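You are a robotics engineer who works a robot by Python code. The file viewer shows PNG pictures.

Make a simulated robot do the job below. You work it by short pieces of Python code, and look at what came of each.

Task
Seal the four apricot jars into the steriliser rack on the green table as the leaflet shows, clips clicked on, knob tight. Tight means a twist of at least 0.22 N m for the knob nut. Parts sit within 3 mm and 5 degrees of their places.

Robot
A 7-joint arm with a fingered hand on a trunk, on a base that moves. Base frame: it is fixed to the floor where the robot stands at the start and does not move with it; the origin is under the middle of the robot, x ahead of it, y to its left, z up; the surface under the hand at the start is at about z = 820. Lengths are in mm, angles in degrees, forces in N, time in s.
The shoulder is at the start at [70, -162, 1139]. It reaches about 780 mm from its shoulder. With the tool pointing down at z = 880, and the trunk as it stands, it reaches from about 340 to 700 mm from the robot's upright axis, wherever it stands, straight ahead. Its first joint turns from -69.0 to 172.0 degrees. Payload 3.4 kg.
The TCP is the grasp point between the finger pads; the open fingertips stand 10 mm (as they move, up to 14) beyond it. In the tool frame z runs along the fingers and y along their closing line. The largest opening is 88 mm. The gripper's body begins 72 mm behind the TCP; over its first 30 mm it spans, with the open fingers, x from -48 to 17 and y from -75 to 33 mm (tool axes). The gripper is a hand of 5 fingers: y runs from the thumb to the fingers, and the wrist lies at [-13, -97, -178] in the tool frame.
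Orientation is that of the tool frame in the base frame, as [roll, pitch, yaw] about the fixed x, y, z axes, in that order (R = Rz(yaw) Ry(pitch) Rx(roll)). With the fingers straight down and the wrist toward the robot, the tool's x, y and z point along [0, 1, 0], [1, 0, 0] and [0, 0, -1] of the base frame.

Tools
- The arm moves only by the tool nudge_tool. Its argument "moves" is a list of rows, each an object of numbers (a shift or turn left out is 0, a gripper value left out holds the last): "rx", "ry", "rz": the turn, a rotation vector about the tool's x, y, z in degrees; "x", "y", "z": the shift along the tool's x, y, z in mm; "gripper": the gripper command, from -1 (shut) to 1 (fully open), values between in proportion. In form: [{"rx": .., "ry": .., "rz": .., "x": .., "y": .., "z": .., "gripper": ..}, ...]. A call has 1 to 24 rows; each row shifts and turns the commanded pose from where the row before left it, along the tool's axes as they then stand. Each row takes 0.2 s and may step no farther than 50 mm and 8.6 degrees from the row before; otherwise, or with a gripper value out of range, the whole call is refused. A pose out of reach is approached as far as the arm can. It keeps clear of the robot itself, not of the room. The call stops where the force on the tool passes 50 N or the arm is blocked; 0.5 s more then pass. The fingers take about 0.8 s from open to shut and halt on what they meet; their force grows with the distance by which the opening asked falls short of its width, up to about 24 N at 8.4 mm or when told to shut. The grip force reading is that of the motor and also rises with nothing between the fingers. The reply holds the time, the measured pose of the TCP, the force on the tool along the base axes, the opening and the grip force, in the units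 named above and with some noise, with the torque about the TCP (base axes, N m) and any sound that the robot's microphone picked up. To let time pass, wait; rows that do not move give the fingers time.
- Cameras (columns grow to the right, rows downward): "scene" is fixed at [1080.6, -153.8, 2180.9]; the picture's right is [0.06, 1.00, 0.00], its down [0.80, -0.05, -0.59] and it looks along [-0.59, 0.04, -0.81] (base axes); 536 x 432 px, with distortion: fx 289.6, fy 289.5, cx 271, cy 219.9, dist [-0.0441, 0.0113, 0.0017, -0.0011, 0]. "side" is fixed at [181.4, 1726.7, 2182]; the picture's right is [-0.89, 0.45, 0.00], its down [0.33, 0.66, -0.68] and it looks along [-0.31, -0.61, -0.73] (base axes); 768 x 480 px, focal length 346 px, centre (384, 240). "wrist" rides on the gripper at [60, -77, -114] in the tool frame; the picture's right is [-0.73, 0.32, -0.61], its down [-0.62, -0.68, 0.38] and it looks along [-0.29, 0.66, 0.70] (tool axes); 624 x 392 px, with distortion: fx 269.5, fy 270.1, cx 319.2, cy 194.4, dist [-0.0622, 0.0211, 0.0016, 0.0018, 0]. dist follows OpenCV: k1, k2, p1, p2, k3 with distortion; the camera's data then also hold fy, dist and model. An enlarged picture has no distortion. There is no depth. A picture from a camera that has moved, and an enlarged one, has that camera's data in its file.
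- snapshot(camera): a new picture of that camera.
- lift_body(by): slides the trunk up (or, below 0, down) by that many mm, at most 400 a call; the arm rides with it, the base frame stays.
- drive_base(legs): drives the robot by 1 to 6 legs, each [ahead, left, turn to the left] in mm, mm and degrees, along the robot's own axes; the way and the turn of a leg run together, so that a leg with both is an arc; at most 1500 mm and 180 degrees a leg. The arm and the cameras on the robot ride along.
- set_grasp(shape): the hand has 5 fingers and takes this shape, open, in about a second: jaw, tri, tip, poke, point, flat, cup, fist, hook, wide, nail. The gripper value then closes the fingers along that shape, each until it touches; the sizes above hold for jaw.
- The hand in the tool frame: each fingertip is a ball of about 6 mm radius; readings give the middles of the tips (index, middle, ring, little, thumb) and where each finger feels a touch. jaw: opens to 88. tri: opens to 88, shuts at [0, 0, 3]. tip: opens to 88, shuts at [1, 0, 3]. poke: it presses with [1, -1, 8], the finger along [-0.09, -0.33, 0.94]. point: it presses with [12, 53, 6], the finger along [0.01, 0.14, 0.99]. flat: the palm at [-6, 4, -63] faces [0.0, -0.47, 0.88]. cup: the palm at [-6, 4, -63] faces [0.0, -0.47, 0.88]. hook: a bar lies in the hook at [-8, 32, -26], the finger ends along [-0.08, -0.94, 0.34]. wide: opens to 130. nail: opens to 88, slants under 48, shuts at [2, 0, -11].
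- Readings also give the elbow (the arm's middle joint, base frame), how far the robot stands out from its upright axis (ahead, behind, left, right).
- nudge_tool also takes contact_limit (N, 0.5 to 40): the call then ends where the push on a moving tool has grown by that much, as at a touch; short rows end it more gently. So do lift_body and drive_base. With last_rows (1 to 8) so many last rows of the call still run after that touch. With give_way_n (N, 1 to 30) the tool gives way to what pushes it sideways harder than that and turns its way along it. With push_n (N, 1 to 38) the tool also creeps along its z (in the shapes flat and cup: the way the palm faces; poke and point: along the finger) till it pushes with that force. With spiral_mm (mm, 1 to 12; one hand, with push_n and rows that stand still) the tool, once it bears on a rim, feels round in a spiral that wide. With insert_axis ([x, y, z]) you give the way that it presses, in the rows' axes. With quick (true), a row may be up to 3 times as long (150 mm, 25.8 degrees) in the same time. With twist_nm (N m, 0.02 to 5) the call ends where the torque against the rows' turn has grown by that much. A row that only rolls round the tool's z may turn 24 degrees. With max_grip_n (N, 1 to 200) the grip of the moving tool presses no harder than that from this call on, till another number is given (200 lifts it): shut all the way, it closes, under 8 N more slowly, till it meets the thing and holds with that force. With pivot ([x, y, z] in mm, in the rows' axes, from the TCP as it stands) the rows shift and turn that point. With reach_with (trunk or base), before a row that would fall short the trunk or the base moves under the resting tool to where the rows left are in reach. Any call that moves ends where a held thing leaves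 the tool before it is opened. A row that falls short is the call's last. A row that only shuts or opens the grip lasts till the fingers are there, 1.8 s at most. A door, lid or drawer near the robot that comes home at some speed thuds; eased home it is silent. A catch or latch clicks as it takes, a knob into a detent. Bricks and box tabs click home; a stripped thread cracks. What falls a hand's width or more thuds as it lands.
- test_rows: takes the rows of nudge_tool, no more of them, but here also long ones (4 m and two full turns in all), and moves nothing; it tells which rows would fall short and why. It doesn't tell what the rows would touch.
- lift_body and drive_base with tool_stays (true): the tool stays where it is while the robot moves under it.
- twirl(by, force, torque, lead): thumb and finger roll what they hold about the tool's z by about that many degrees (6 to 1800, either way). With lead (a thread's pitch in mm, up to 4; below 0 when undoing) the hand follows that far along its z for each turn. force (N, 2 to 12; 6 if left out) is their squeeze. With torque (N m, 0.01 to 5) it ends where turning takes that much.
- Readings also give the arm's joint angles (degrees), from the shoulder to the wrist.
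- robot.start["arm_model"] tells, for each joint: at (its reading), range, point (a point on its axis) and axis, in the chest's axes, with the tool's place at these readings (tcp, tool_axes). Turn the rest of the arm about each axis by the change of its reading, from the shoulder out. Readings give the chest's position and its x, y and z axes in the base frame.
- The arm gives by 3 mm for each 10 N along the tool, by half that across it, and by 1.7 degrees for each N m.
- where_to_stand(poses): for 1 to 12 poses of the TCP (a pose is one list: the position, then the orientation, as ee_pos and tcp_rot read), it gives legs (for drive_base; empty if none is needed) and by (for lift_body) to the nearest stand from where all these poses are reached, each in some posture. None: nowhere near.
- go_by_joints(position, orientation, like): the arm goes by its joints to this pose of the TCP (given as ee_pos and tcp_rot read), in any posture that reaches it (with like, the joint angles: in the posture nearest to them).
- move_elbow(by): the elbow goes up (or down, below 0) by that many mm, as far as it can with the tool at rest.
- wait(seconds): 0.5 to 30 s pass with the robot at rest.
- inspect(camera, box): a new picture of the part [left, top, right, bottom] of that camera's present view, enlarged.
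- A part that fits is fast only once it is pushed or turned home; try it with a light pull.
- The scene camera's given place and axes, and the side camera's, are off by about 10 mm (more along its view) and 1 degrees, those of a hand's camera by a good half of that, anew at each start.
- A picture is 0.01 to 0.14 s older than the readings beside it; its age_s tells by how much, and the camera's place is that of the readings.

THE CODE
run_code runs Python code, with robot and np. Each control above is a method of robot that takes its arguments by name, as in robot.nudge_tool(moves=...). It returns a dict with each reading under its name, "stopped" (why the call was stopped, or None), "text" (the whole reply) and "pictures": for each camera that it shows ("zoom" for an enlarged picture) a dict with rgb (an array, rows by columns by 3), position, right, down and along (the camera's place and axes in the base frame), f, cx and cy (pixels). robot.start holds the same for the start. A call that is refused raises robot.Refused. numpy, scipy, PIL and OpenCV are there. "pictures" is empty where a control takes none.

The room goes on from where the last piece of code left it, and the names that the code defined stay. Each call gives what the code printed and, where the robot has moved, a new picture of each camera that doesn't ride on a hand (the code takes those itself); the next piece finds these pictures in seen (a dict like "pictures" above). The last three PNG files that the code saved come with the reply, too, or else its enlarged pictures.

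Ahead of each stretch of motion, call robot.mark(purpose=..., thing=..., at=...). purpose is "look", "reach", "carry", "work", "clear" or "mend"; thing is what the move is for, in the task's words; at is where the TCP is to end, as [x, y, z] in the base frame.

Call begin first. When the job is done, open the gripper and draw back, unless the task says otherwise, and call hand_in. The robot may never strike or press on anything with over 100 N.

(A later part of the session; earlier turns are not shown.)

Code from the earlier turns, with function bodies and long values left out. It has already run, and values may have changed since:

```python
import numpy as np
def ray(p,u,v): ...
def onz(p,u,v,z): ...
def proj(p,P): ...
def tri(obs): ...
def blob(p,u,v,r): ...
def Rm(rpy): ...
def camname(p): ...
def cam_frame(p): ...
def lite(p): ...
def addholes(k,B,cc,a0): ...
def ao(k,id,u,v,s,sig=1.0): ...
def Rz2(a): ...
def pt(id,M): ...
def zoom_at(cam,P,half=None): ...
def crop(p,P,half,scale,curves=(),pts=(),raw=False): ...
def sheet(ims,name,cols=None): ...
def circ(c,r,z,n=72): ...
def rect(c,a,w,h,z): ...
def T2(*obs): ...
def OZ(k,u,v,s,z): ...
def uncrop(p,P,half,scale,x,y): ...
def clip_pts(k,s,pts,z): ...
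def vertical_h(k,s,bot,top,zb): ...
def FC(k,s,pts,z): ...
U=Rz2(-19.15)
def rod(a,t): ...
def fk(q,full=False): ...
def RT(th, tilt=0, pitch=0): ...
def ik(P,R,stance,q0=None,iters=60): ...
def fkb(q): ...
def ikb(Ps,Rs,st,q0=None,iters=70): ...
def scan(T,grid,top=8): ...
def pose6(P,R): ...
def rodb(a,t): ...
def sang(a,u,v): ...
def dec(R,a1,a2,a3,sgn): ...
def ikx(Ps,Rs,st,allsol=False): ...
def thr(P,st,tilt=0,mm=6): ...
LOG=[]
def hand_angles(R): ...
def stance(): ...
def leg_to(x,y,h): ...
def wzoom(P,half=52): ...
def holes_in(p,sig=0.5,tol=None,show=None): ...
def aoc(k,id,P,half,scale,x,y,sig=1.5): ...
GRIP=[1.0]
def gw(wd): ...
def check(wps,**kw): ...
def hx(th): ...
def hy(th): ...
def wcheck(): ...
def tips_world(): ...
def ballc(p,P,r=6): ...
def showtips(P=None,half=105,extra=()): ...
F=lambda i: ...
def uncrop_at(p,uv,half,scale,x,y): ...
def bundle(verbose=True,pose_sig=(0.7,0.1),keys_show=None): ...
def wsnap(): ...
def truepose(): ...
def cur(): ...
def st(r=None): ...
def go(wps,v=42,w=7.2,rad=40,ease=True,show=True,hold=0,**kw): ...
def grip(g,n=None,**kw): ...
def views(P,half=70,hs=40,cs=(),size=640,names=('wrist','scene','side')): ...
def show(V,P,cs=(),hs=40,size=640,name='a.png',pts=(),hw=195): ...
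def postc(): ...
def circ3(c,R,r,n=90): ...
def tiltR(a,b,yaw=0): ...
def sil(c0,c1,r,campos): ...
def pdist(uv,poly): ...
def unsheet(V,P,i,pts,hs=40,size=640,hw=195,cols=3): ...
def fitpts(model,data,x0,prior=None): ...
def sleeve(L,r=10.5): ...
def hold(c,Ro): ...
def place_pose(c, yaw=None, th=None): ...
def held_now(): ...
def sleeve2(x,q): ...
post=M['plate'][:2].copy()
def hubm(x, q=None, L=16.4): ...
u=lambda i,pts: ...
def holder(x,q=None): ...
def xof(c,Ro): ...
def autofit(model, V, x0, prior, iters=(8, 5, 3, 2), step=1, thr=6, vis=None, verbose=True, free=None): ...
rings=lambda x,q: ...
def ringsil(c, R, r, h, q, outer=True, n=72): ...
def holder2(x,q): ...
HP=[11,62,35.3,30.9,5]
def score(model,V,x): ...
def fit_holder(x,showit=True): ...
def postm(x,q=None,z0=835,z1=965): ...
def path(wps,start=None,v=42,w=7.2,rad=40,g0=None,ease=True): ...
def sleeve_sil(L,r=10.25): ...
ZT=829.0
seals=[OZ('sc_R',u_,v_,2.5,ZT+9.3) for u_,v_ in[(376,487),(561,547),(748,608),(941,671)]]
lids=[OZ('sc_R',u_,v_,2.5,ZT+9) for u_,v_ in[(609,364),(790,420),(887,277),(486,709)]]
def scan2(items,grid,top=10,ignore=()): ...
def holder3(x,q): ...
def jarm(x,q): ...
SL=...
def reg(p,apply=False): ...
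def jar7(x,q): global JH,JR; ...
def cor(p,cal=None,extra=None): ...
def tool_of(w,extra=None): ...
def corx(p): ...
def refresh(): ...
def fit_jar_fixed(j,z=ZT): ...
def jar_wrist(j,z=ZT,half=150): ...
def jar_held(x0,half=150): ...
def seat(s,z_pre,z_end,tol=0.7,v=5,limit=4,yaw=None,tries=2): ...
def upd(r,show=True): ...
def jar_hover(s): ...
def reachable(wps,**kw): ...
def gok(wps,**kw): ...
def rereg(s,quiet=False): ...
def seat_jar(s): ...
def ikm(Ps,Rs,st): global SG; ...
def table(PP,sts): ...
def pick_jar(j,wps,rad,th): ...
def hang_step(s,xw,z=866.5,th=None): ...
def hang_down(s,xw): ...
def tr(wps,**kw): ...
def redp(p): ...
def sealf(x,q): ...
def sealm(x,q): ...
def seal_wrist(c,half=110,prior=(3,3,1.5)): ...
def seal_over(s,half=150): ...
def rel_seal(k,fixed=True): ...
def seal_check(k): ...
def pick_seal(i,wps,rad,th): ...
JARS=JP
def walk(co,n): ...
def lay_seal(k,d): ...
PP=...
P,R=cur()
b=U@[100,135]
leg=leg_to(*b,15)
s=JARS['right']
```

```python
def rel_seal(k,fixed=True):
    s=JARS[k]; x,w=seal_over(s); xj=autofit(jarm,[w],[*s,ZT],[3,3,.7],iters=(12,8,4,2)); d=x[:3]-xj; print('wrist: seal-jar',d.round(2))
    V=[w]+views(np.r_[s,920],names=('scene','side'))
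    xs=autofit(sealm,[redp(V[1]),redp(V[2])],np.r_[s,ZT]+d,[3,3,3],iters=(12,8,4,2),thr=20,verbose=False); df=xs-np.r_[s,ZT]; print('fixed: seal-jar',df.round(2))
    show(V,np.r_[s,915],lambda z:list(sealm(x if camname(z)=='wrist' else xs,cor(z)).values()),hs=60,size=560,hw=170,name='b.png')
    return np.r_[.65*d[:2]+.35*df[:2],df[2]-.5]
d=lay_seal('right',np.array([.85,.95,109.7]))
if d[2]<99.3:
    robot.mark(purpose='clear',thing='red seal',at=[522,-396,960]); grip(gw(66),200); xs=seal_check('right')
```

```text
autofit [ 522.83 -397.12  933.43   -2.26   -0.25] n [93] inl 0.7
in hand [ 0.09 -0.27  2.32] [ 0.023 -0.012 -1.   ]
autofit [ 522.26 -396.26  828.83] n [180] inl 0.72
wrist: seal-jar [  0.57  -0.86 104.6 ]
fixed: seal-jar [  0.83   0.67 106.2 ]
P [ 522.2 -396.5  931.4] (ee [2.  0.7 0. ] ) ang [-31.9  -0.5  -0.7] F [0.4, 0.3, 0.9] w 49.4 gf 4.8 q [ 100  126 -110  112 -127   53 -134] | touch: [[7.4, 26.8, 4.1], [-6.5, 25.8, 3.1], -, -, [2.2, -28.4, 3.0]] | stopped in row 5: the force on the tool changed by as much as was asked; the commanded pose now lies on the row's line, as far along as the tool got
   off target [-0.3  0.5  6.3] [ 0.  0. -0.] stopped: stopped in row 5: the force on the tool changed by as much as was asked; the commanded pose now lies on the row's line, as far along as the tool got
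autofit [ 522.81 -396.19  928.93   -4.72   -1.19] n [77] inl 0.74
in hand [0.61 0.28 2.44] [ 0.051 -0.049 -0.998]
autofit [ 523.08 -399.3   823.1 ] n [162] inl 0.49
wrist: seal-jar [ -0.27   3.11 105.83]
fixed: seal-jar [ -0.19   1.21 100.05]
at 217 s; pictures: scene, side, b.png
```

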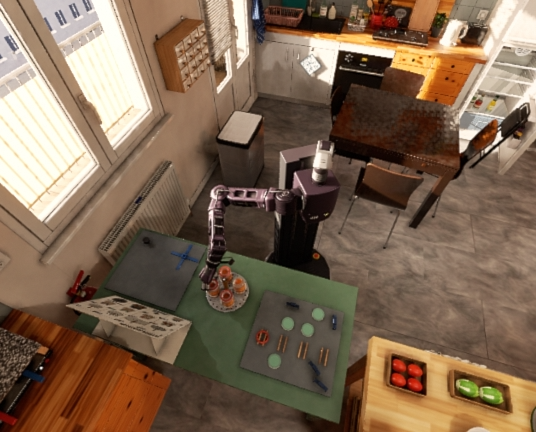

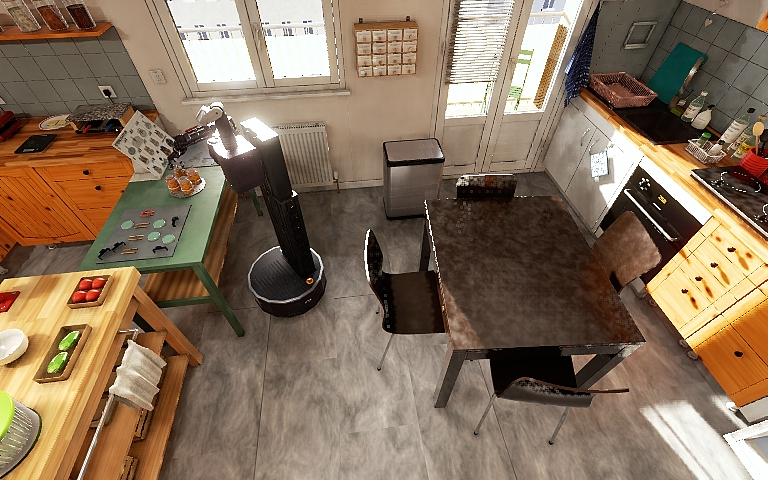

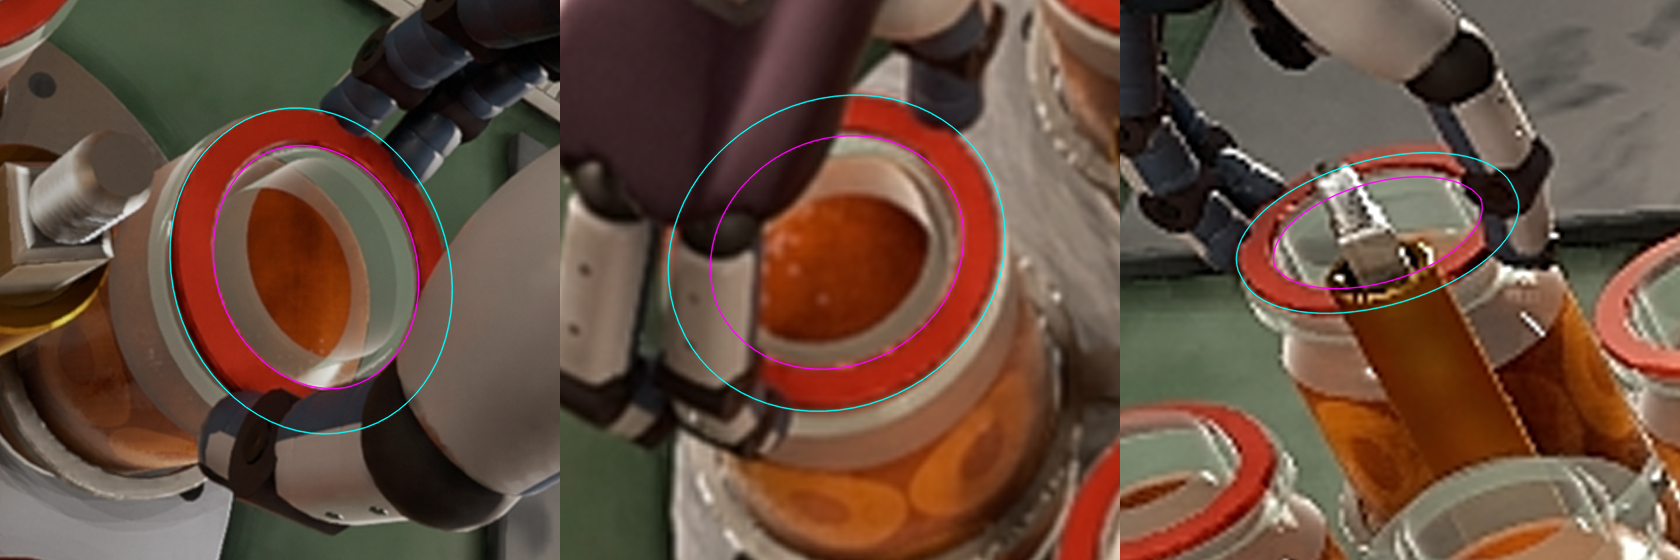

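```python
robot.mark(purpose='clear',thing='red seal',at=[522,-396,960]); grip(gw(66),200); xs=seal_check('right')
```

```text
P [ 522.9 -396.8  931.2] (ee [ 1.2  0.4 -0.1] ) ang [-31.8  -0.5  -0.8] F [-0.1, -0.1, -0.3] w 66.9 gf 0.1 q [ 100  126 -110  112 -127   53 -133] | mean force: [0.13, -0.19, -0.03]
   tips [[7.5, 39.0, 4.5], [-7.3, 38.9, 2.8], [-0.2, -40.5, 2.9]]
autofit [ 521.2  -395.36  925.42    1.5     0.58] n [85, 59] inl 0.57
  vs jar [-0.83  0.67 96.42]
autofit [ 522.15 -396.66  925.25    3.23    1.68] n [78] inl 0.71
at 218 s; pictures: scene, side, a.png
```

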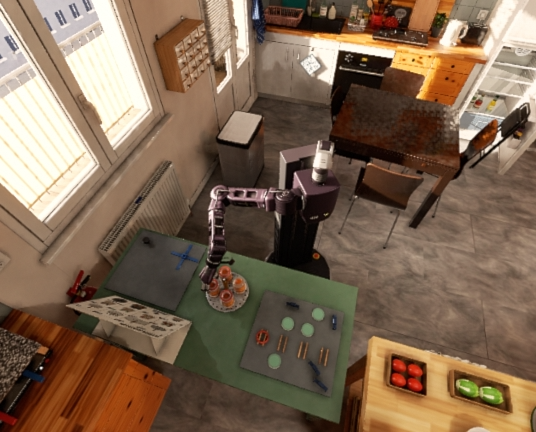

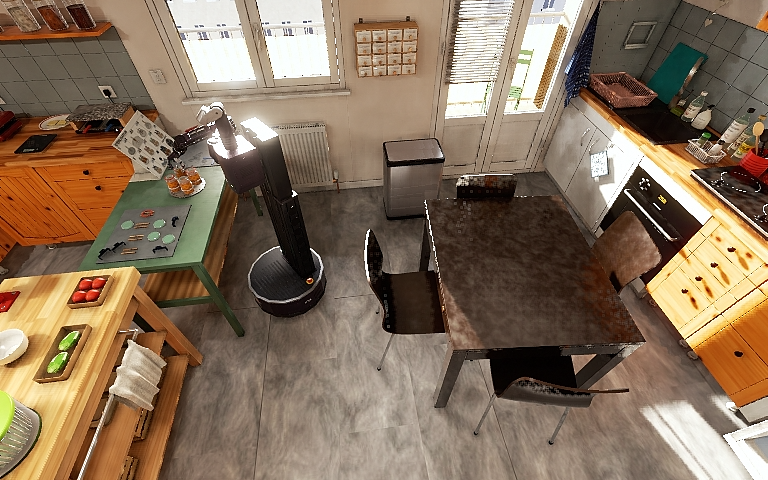

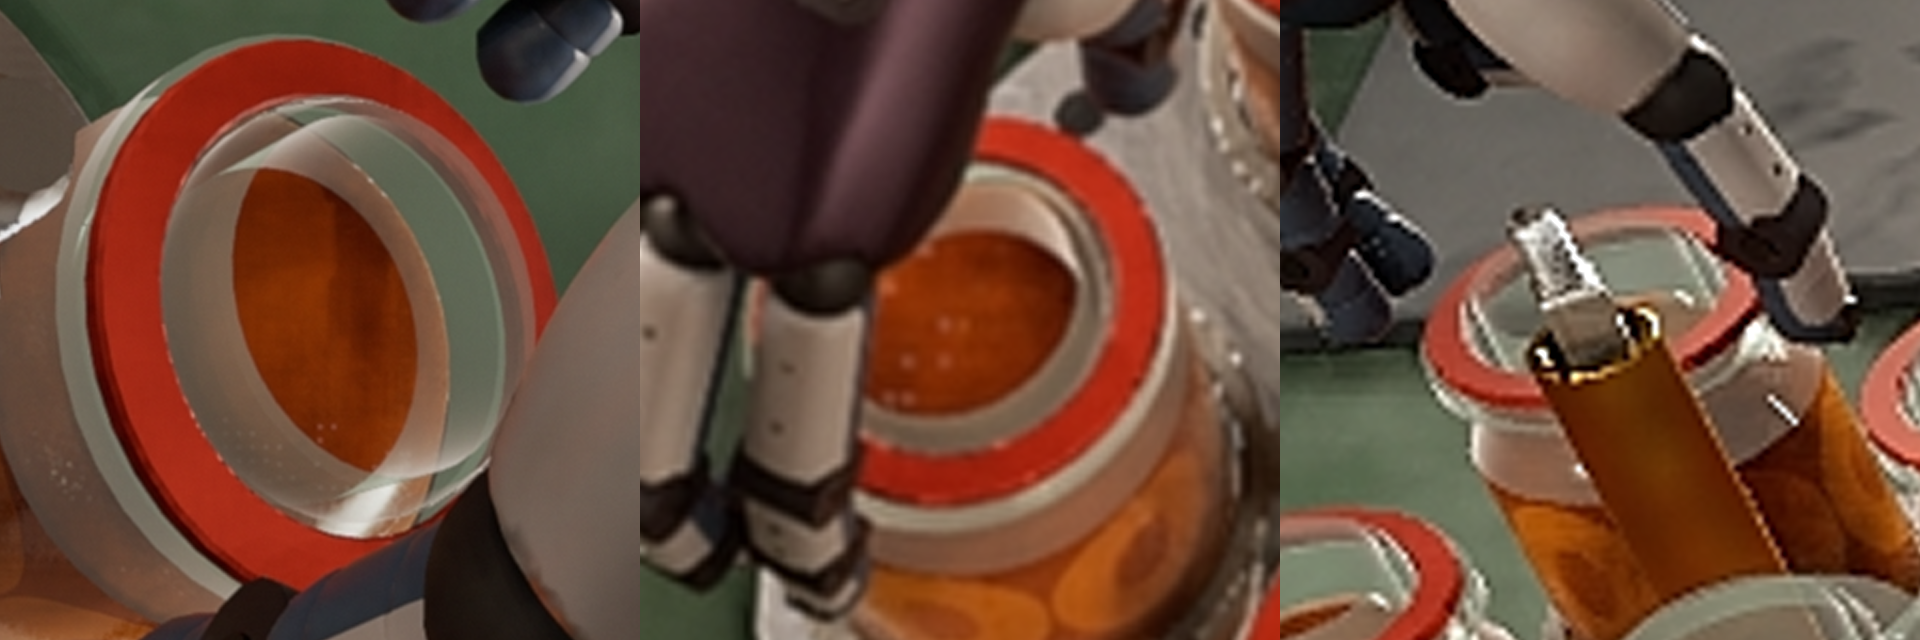

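```python
P,R=cur()
ok=pick_seal(0,[(P+[0,0,30],R),(np.r_[600,-398,962],RT(-40)),(np.r_[715,-215,905],RT(-65))],[14,45,35],-76); print(ok)
```

```text
reach: 14 rows, min margin 7.0 | every row is in reach
P [ 744.5 -166.5  852.8] (ee [ 1.7 -0.   0.6] ) ang [-76.   -0.3   0.1] F [-0.6, -1.1, -0.4] w 67.2 gf 0.1 q [  91   48 -127   77 -113   76  -50] | 
   off target [ 0.8 -0.3 -1.4] [ 0.   0.3 -0. ] stopped: None
autofit [ 745.27 -166.06  837.64] n [131] inl 0.81
   in tool [ 1.  -0.2 15.2]
P [ 745.4 -166.6  839.4] (ee [0.5 0.2 0.4] ) ang [-76.    0.3   0. ] F [0.2, -0.5, 0.3] w 67.2 gf 0.2 q [  90   48 -127   75 -114   75  -49] | 
   off target [ 0.1 -0.6 -0.3] [ 0.1 -0.3  0. ] stopped: None
autofit [ 745.45 -166.41  836.4 ] n [111] inl 0.81
   in tool [ 0.1 -0.2  3. ]
P [ 745.5 -166.7  839.6] (ee [0.5 0.2 0.4] ) ang [-76.    0.3   0. ] F [0.3, 0.1, 0.3] w 53.2 gf 4.9 q [  90   48 -127   75 -114   75  -49] | mean force: [0.09, 0.04, -0.21] | touch: [[6.7, 23.4, 3.4], -, -, -, [0.9, -29.7, 3.3]]
   tips [[7.6, 29.2, 4.3], [-6.7, 31.9, 3.6], [-0.2, -35.7, 2.8]]
autofit [ 745.51 -163.44  837.82    0.91   -0.43] n [103] inl 0.87
   in tool [ 0.8 -3.1  1.8]
in hand [ 0.81 -3.11  1.78] [-0.006  0.013 -1.   ]
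True
at 225 s; pictures: scene, side, b.png
```

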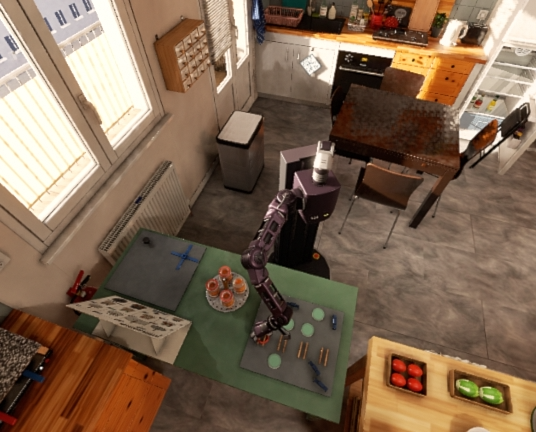

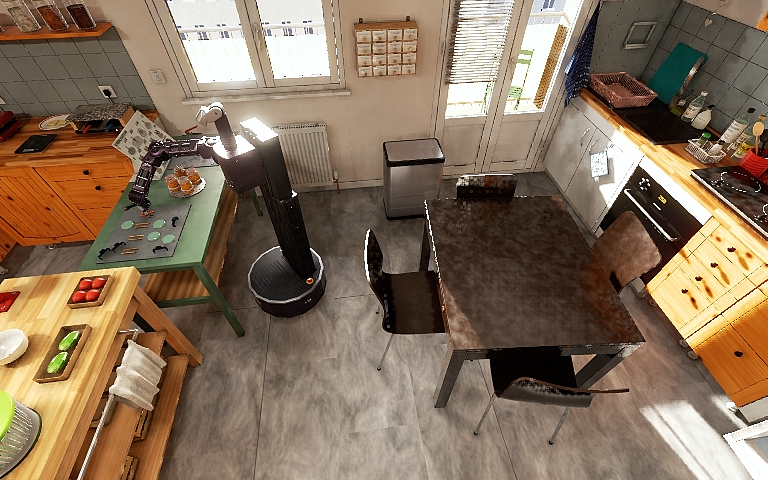

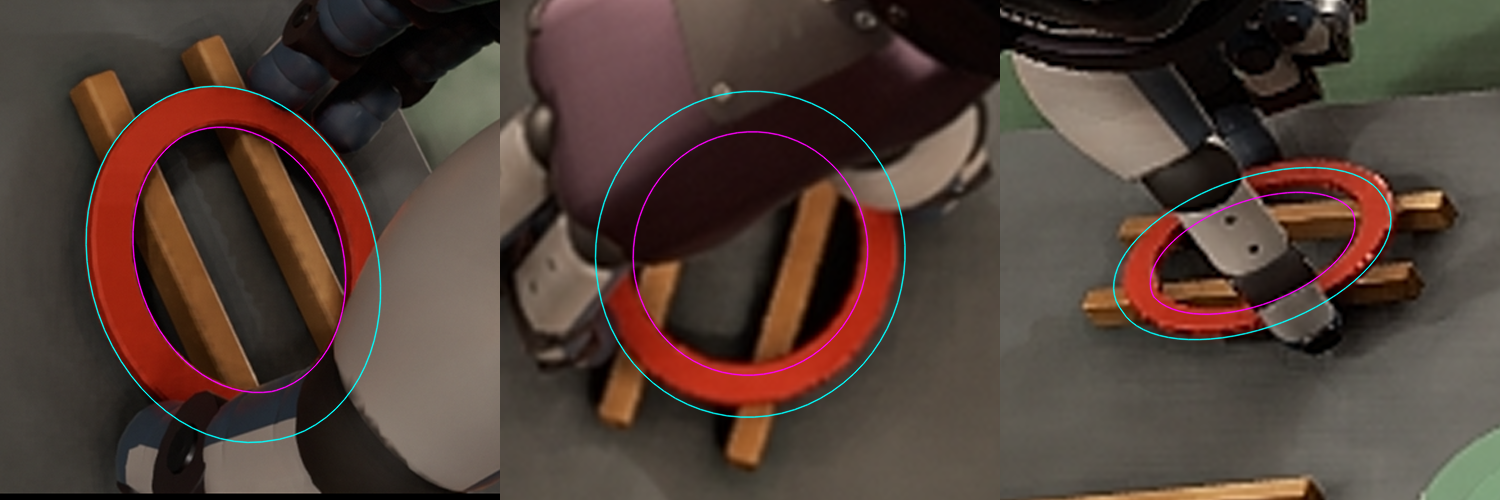

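```python
grip(-1,7.5); x,w=seal_wrist(xof(*held_now())[:5],prior=(3,3,1.5,3,3)); hold(x[:3],tiltR(*x[3:5]))
show([w],x[:3],lambda z:list(sealm(x,cor(z)).values()),size=700)
```

```text
P [ 745.5 -166.6  839.6] (ee [0.5 0.2 0.4] ) ang [-76.    0.3   0. ] F [-0.6, 0.4, 0.3] w 49.0 gf 7.8 q [  90   48 -127   75 -114   75  -49] | mean force: [-0.03, 0.19, 0.02] | touch: [[6.8, 24.9, 2.1], [-5.7, 24.7, 3.1], -, -, [1.1, -28.6, 1.9]]
   tips [[6.3, 28.7, 3.2], [-7.9, 28.1, 3.1], [0.0, -32.7, 3.6]]
autofit [ 746.27 -163.32  839.27    0.91    0.34] n [102] inl 0.92
   in tool [ 1.6 -3.   0.3]
in hand [ 1.56 -3.    0.34] [ 0.007  0.017 -1.   ]
at 226 s; pictures: scene, side
```

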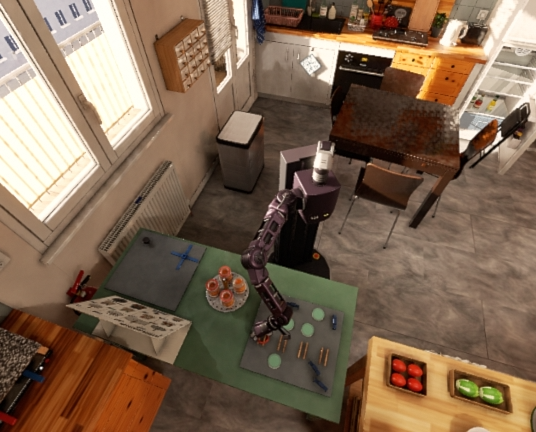

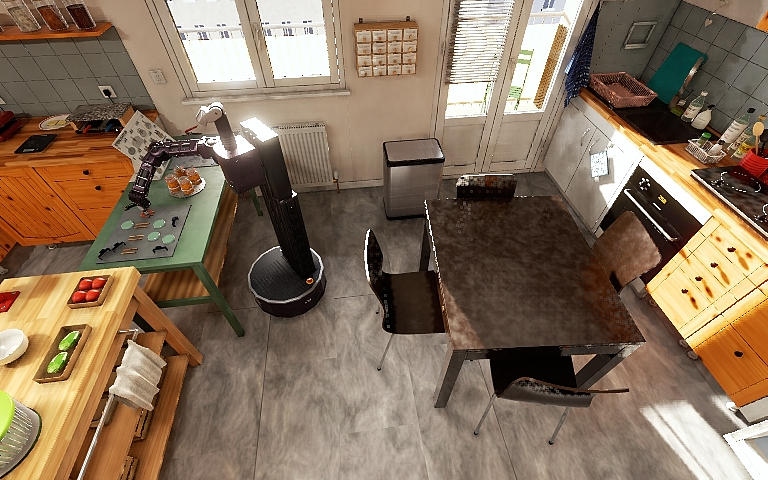

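```python
P,R=cur(); s=JARS['left']
wps=[(P+[0,0,30],RT(-72)),(np.r_[625,-205,952],RT(-30)),place_pose([*s,958],th=1),place_pose([*s,941],th=1)]
robot.mark(purpose='carry',thing='red seal',at=[508,-274,931])
gok(wps,rad=[15,50,12])
d=rel_seal('left')
```

```text
reach: 15 rows, min margin 5.0 | every row is in reach
P [ 510.3 -274.7  941.3] (ee [ 2.   0.8 -0.1] ) ang [ 0.8  0.2 -0.9] F [-0.2, -0.4, -0.2] w 42.0 gf 7.8 q [  99  129 -110  129 -116   48 -158] | 
   off target [-1.   0.3 -0.1] [-0.2  0.  -0.2] stopped: None
autofit [ 511.41 -278.2   930.85   -3.03   -7.74] n [47] inl 0.54
in hand [-3.5   0.85 10.42] [ 0.058 -0.118 -0.991]
autofit [ 507.5  -275.31  824.29] n [223] inl 0.45
wrist: seal-jar [  3.91  -2.88 106.56]
fixed: seal-jar [  2.15  -4.37 106.09]
at 231 s; pictures: scene, side, b.png
```

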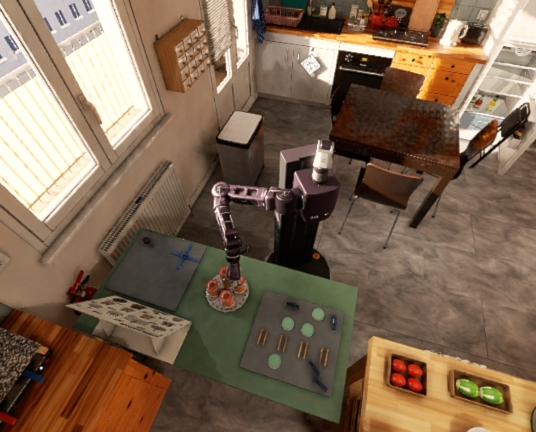

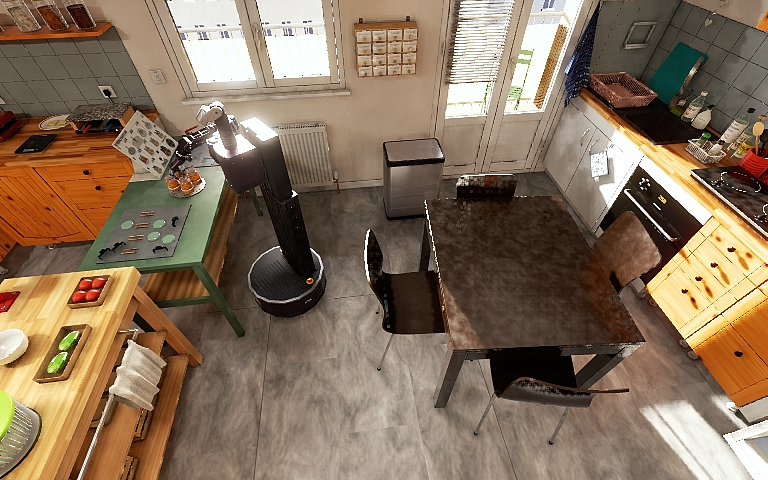

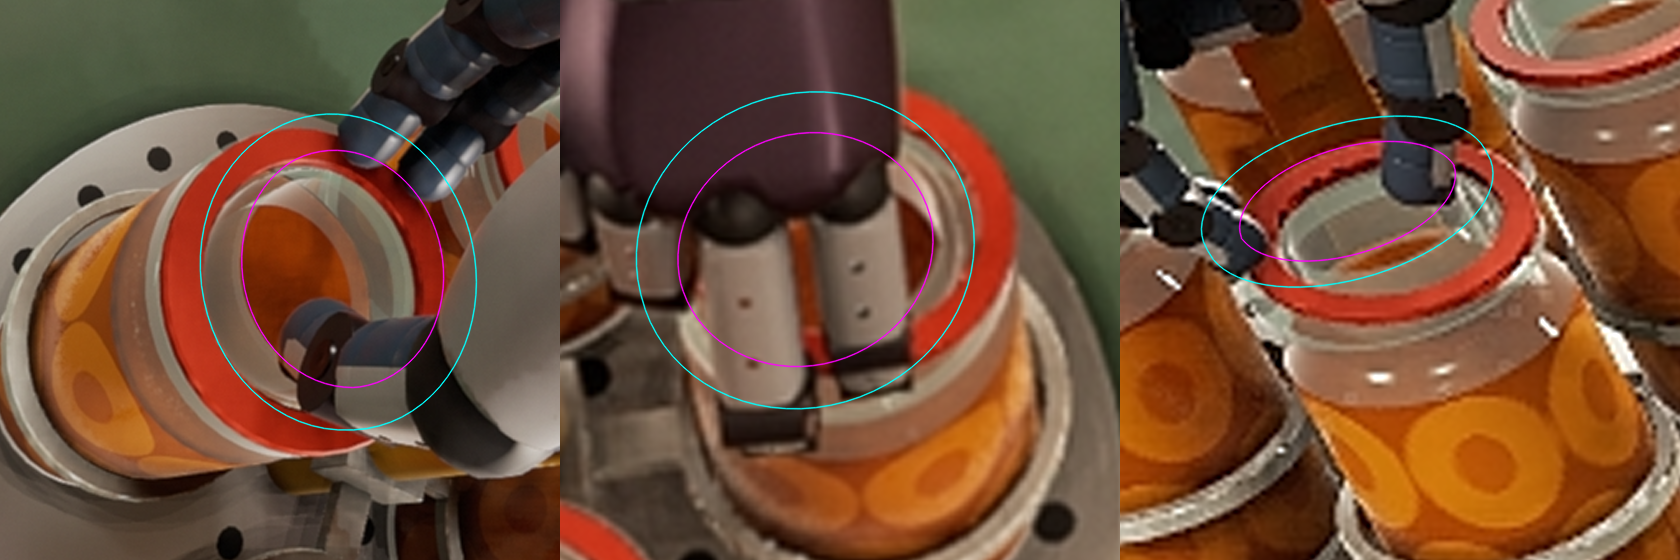

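```python
print(LOG[-1]); xs=seal_check('left')
Vv=views(np.r_[JARS['left'],920],110)
xj=autofit(jarm,Vv[1:],[*JARS['left'],ZT],[3,3,.3],iters=(8,4,2))
```

```text
t: 230.2
ee_pos: [512.3, -273.9, 941.2]
tcp_rot: [179.1, -0.4, 91.0]
force: [-0.2, -0.4, -0.2]
ft_torque: [-0.03, 0.02, 0.01]
gripper_width: 42.0
grasp_force: 7.8
shape: tri
fingertips: [[8.1, 25.8, 3.0], [-7.8, 25.4, 3.6], [-22.1, -4.9, -56.1], [-31.3, -5.0, -59.1], [-0.3, -26.9, 3.4]]
joint angles: [99.0, 128.9, -110.0, 128.9, -115.9, 47.5, -158.0]
elbow: [155.9, -336.5, 1156.3]
joints allow a turn about the tool's z of: [50.0, -10.0]
trunk travel left (down, up): [-674.0, 266.0]
robot x, y, heading: [144.5, 93.7, 15.5]
stands out: [313.0, 261.0, 261.0, 509.0]
chest position: [141.9, 92.6, 1190.0]
chest axes: [[0.9642, 0.265, 0.0007], [-0.265, 0.9642, 0.0025], [0.0, -0.0026, 1.0]]
autofit [ 505.81 -273.05  927.96    3.02   -2.64] n [20, 82] inl 0.58
  vs jar [-2.51  0.5  98.96]
autofit [ 501.87 -270.45  932.75   -8.97    1.15] n [98] inl 0.76
autofit [ 505.71 -272.93  829.95] n [202, 204] inl 0.63
at 236 s; pictures: a.png
```

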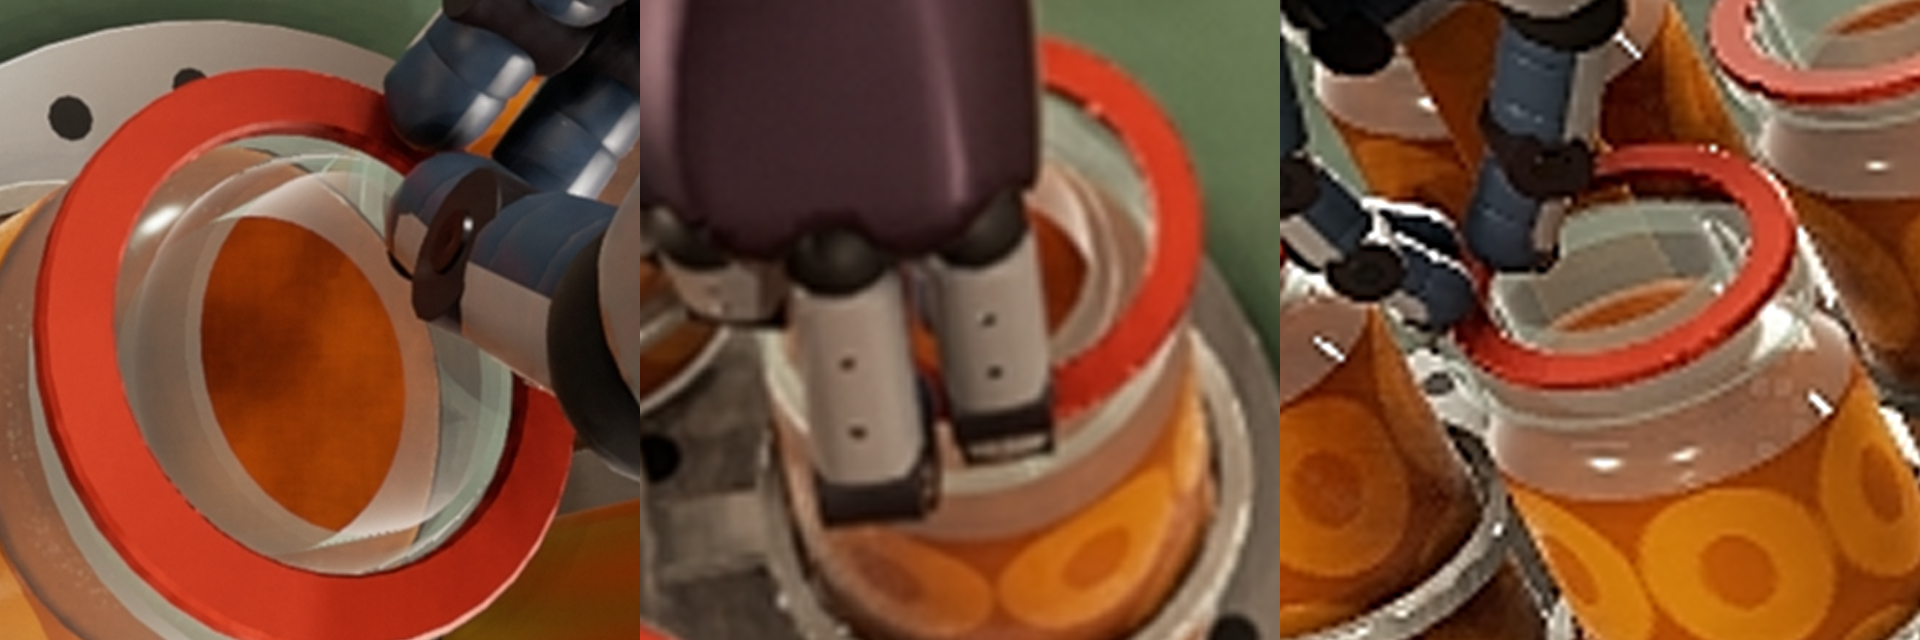

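```python
s=JARS['left']
ims=[]
for i in range(2):
    Vv=views(np.r_[s,920],130); ims+=show(Vv,np.r_[s,922],lambda z:[],hs=70,size=600,hw=190,name=None); print([z.get('age_s') for z in Vv])
sheet(ims,'a.png',3)
```

```text
[0.032, 0.063, 0.069]
[0.03, 0.091, 0.087]
at 239 s; pictures: a.png
```

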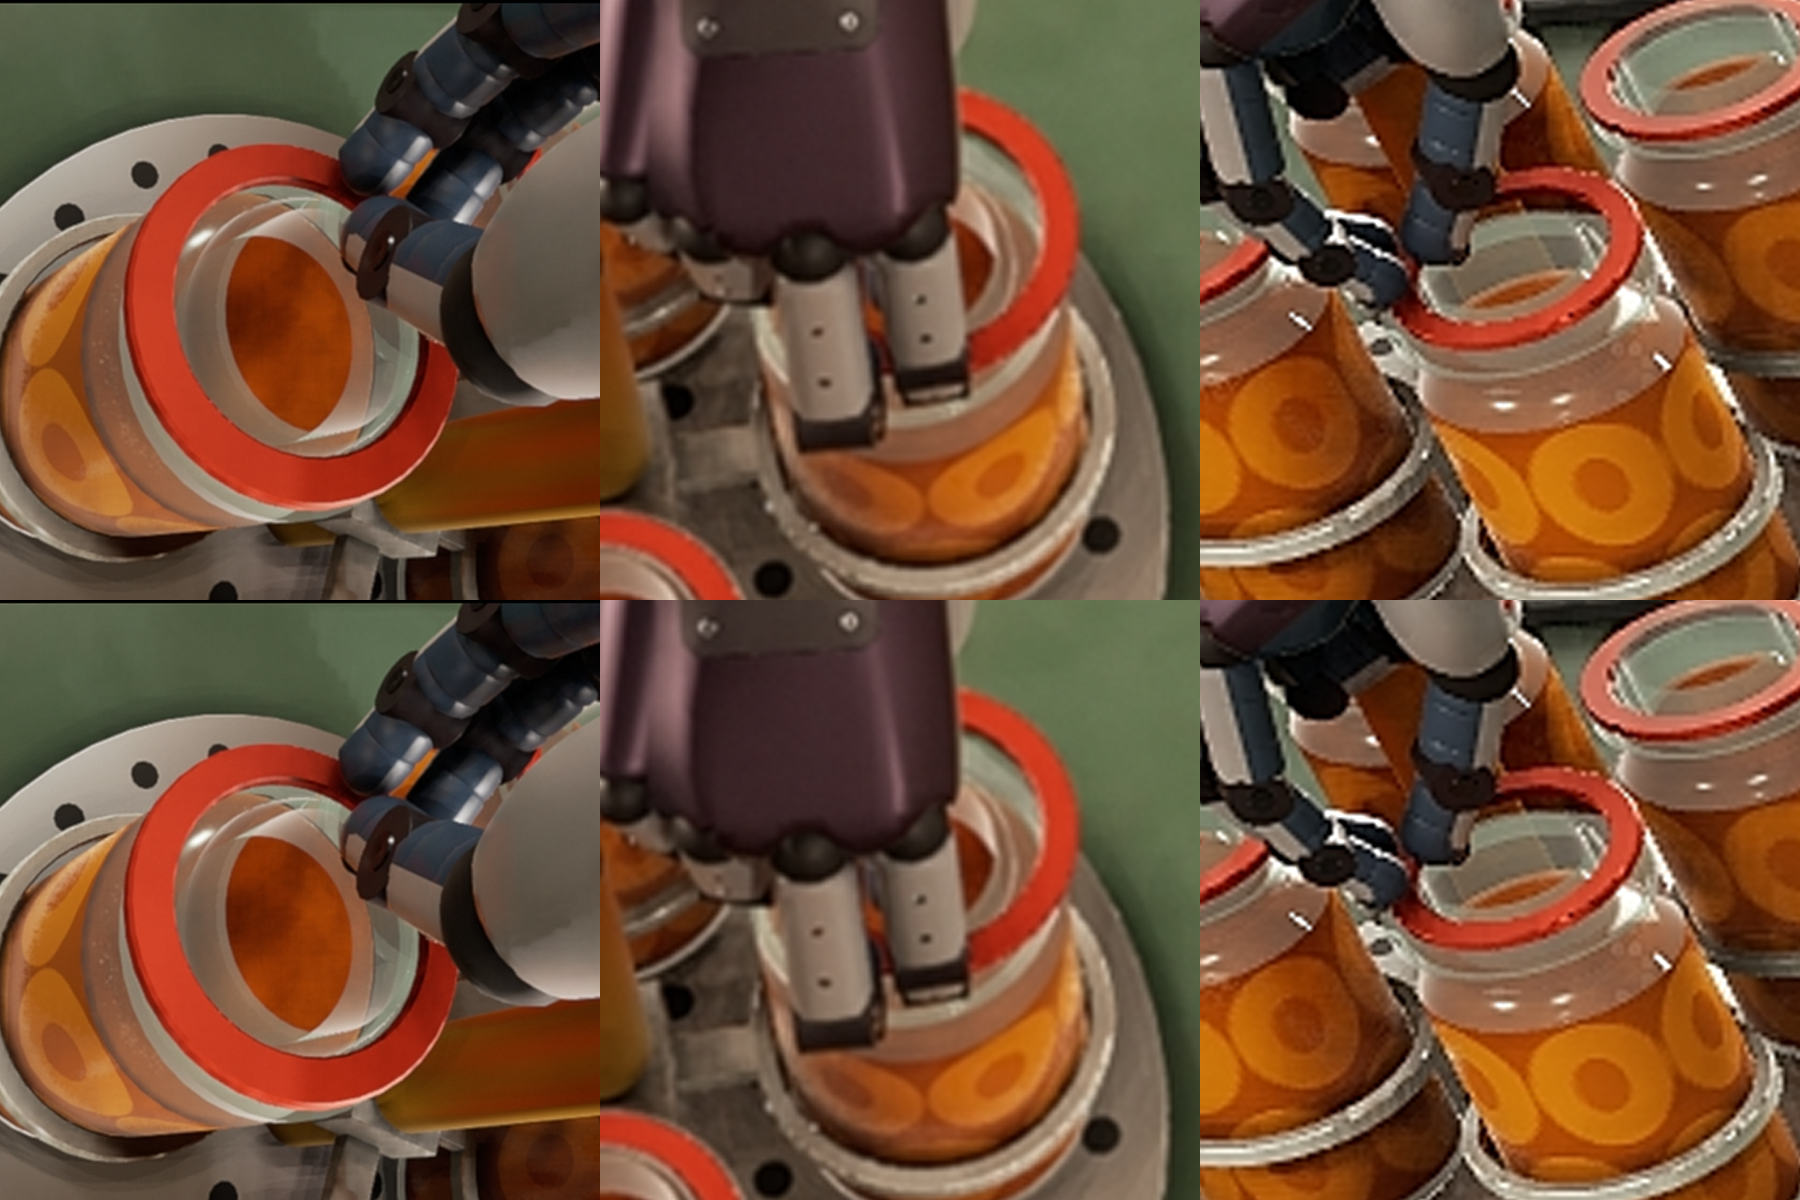

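```python
r=upd(robot.wait(seconds=0.5)); print(r['text']); print(tips_world().round(1)[[0,1,4]])
rereg(s)
Vv=views(np.r_[s,920],130)
xw=autofit(sealm,[redp(Vv[0])],[501.9,-270.5,932.7,-9,1],[4,4,3,8,8],iters=(12,8,4,2),thr=20)
xa=autofit(sealm,[redp(v) for v in Vv],xw,[4,4,3,8,8],iters=(8,4,2),thr=20)
xj=autofit(jarm,Vv,[*s,ZT,0,0],[3,3,.5,2,2],iters=(8,4,2))
show(Vv,np.r_[s,915],lambda z:list(sealm(xa,cor(z)).values())+list(jarm(xj,cor(z)).values())+[circ(s,20,930)],hs=70,size=640,hw=190); print(tips_world().round(1)[[0,1,4]])
```

```text
P [ 510.4 -274.9  941.4] (ee [ 1.9  0.8 -0. ] ) ang [ 0.8  0.2 -1. ] F [1.2, -0.3, 1.3] w 13.3 gf 7.5 q [  99  129 -110  129 -116   48 -158] | mean force: [0.91, -0.15, 0.63] | touch: [[7.3, 17.2, 8.7], [-3.9, 16.3, 7.9], -, -, -]
t: 241.9
ee_pos: [512.3, -274.1, 941.4]
tcp_rot: [179.1, -0.3, 90.9]
force: [1.2, -0.3, 1.3]
mean force: [0.91, -0.15, 0.63]
ft_torque: [-0.01, -0.02, -0.01]
gripper_width: 13.3
grasp_force: 7.5
shape: tri
fingertips: [[7.1, 16.5, 2.9], [-8.2, 18.2, 2.4], [-20.6, -4.6, -54.7], [-30.4, -5.4, -60.3], [1.1, 3.5, -1.2]]
touch: [[7.3, 17.2, 8.7], [-3.9, 16.3, 7.9], -, -, -]
joint angles: [99.0, 128.9, -109.9, 128.9, -115.8, 47.5, -158.1]
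elbow: [155.9, -336.5, 1156.3]
trunk travel left (down, up): [-674.0, 266.0]
robot x, y, heading: [144.5, 93.7, 15.5]
stands out: [308.0, 261.0, 261.0, 510.0]
chest position: [142.1, 92.8, 1190.0]
chest axes: [[0.9642, 0.265, 0.0006], [-0.265, 0.9642, 0.0024], [0.0001, -0.0024, 1.0]]
[[ 526.9 -267.6  938.8]
 [ 528.8 -282.8  939.3]
 [ 513.9 -273.8  942.7]]
holes 5 median offset px [0.8 1.3] f 362.6
  reg [ 0.32  0.33 -0.86  0.    0.   -0.01] rms 1.12
autofit [ 502.33 -269.69  932.63   -8.56    2.17] n [100] inl 0.74
autofit [ 500.96 -269.11  934.88   -6.62    3.79] n [105, 58, 116] inl 0.69
autofit [ 506.09 -273.06  831.05   -0.79    0.66] n [154, 204, 204] inl 0.53
[[ 527.4 -266.8  938.2]
 [ 529.3 -282.1  938.7]
 [ 514.4 -273.   942.1]]
at 245 s; pictures: scene, side, a.png
```

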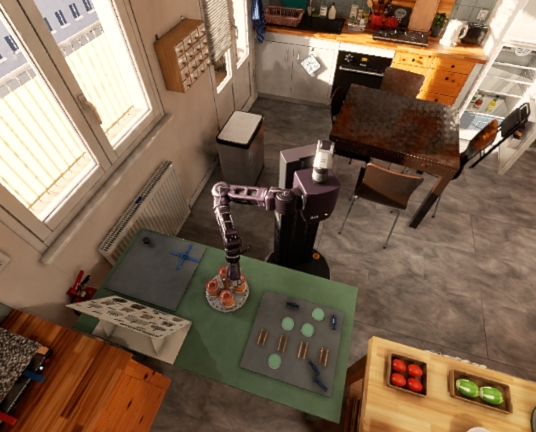

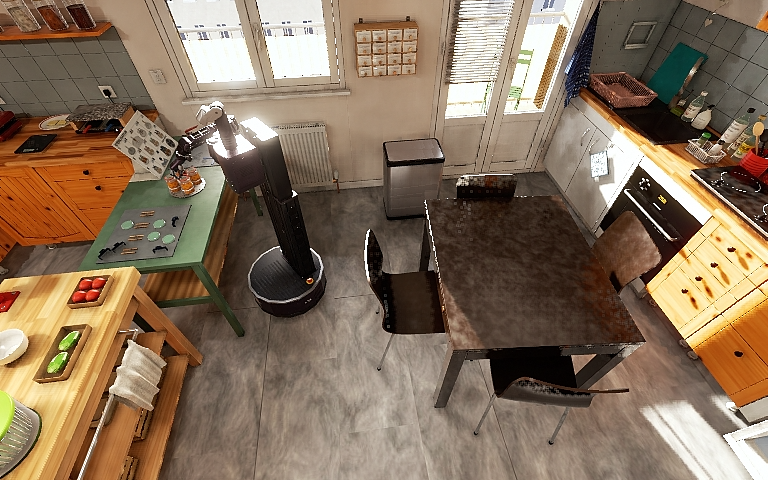

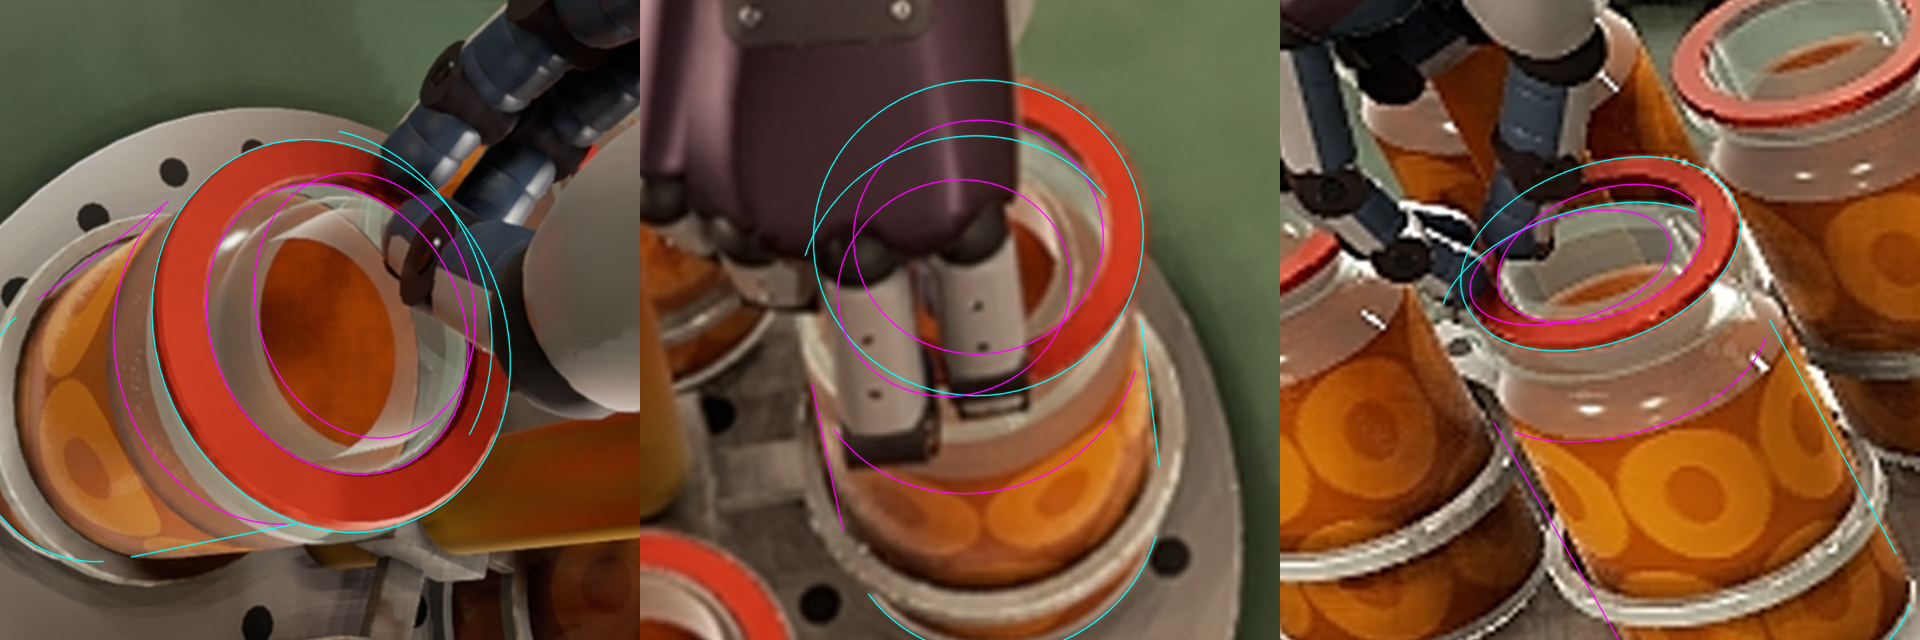

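```python
robot.mark(purpose='mend',thing='red seal',at=[510,-275,956])
P,R=cur(); GRIP[0]=gw(14)
go([(P+[1,0,7],R,gw(14)),(P+[0,0,15],R,gw(20))],v=6,rad=1,max_grip_n=200)
grip(gw(72))
rereg(s); Vv=views(np.r_[s,920],130)
xj=autofit(jarm,Vv,[*s,ZT],[3,3,.5],iters=(12,8,4,2))
xw=autofit(sealm,[redp(Vv[0])],[504,-271,929,0,0],[5,5,4,8,8],iters=(24,16,8,4,2),thr=20)
xa=autofit(sealm,[redp(v) for v in Vv],xw,[4,4,3,8,8],iters=(8,4,2),thr=20)
show(Vv,np.r_[s,915],lambda z:list(sealm(xa,cor(z)).values())+list(jarm(xj,cor(z)).values()),hs=65,size=640,hw=170)
```

```text
P [ 509.6 -274.5  956.6] (ee [2.2 0.8 0.4] ) ang [ 0.9  0.2 -0.8] F [0.5, -0.7, 0.1] w 19.8 gf 0.0 q [  98  129 -106  130 -113   49 -159] | 
   off target [-1.3 -0.3  0.8] [0.  0.1 0.1] stopped: None
P [ 509.6 -274.7  956.5] (ee [2.2 0.8 0.3] ) ang [ 0.9  0.2 -0.8] F [0.7, -0.7, 0.1] w 71.9 gf 0.0 q [  98  129 -106  130 -113   49 -159] | mean force: [-0.11, 0.05, 0.31]
   tips [[6.8, 41.7, 2.3], [-7.6, 41.9, 3.9], [0.2, -42.9, 2.2]]
holes 7 median offset px [-0.8  0.9] f 362.7
  reg [ 1.05 -0.45 -0.38  0.   -0.01 -0.03] rms 0.95
autofit [ 505.11 -273.42  828.66] n [196, 199, 225] inl 0.73
autofit [ 500.33 -270.62  928.96   -8.13  -11.04] n [117] inl 0.66
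autofit [ 499.92 -270.31  930.     -6.83  -10.06] n [118, 63, 143] inl 0.74
at 247 s; pictures: scene, side, a.png
```

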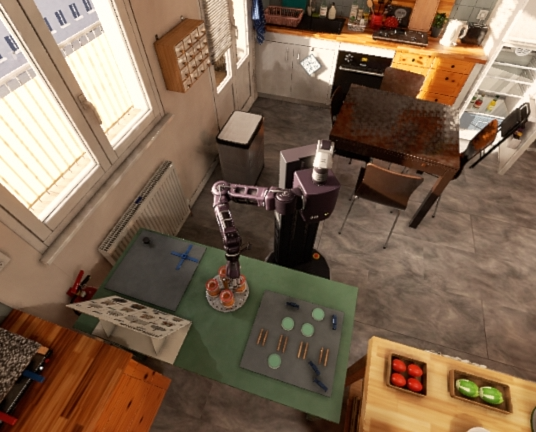

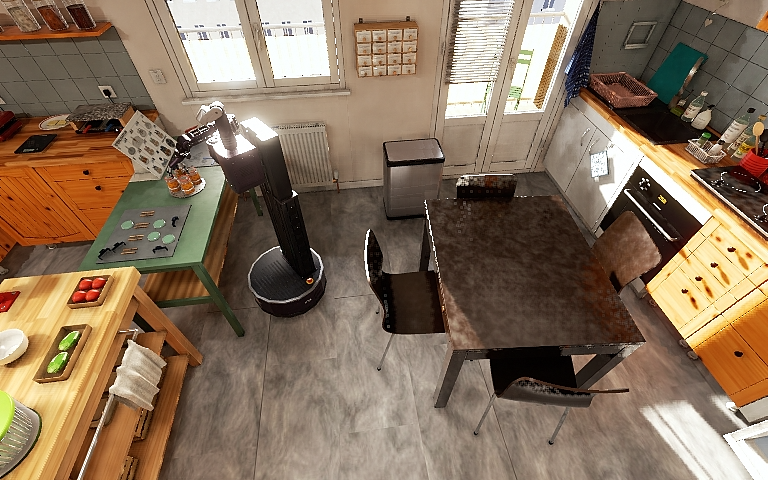

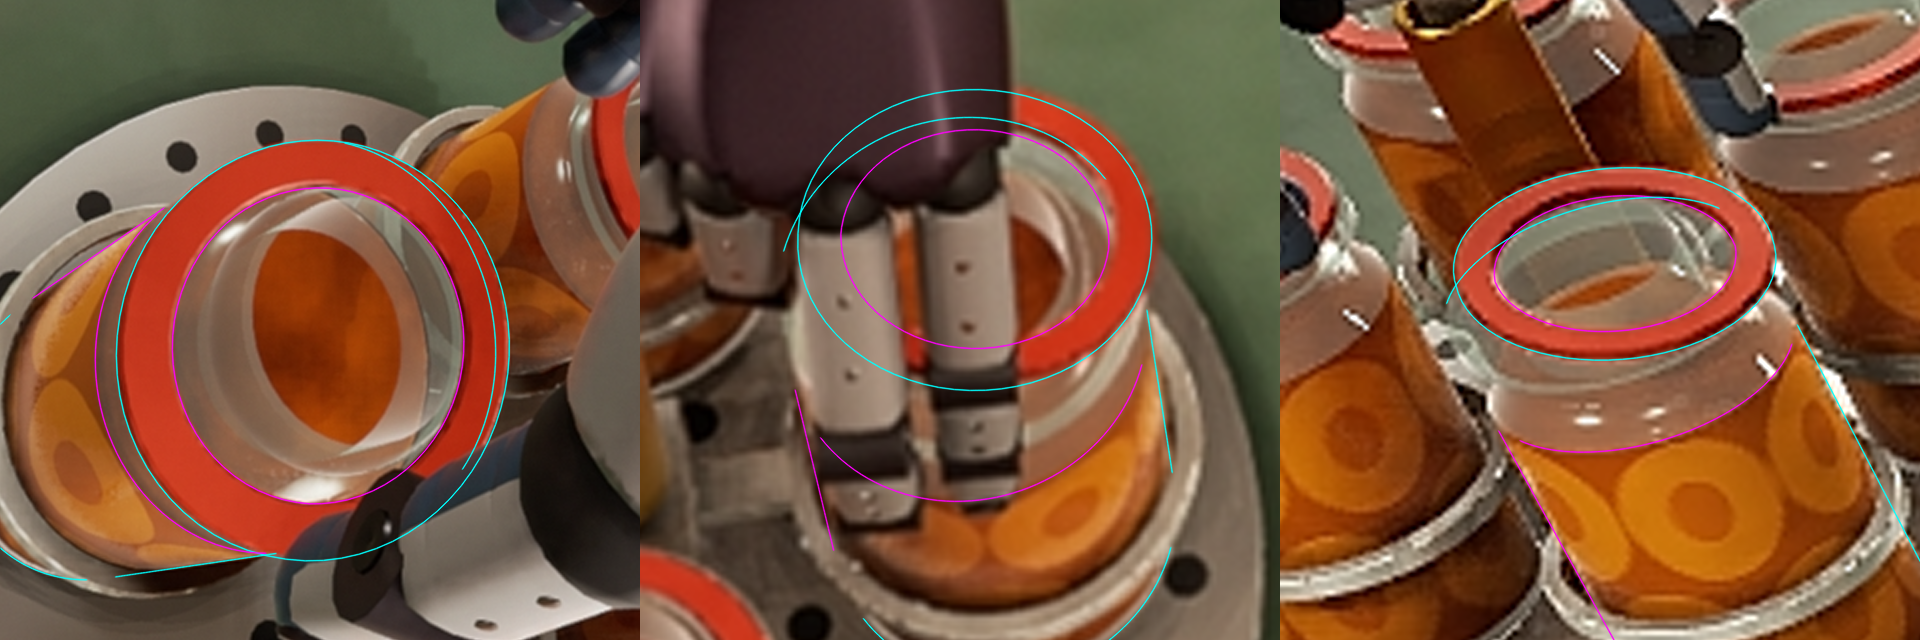

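```python
print(HP)
for k in SL:
    Vk=views(np.r_[SL[k],890],names=('scene','side'))
    xj=autofit(jarm,Vk,[*JARS[k],ZT],[3,3,.1],iters=(8,4,2),verbose=False); print(k,xj.round(2),'was',JARS[k],'slot',SL[k].round(2),'off',(xj[:2]-SL[k]).round(2))
Vp=views(np.r_[post,860],names=('scene','side'))
for v in Vp: reg(v)
show(Vp,np.r_[post,860],lambda z:[circ(SL[k],r_,863.4) for k in SL for r_ in (30.4,34)],hs=150,size=950)
```

```text
[11, 62, 35.3, 30.9, 5]
far [ 576.68 -326.41  829.  ] was [ 576.68 -326.42] slot [ 576.55 -327.54] off [0.14 1.13]
left [ 506.3  -273.14  828.76] was [ 508.32 -273.55] slot [ 508.06 -272.67] off [-1.77 -0.46]
near [ 454.13 -341.82  828.99] was [ 454.8 -340.5] slot [ 453.2  -341.15] off [ 0.93 -0.67]
right [ 521.59 -395.85  829.01] was [ 522.03 -396.03] slot [ 521.68 -396.02] off [-0.09  0.17]
holes 11 median offset px [-0. -0.] f 1727.8
  reg [-0.04 -0.    0.03 -0.   -0.   -0.  ] rms 0.26
holes 12 median offset px [-0.  -0.1] f 2075.9
  reg [-0.15  0.38  0.23  0.    0.01  0.01] rms 0.55
at 247 s; pictures: none, as the robot has not moved
```

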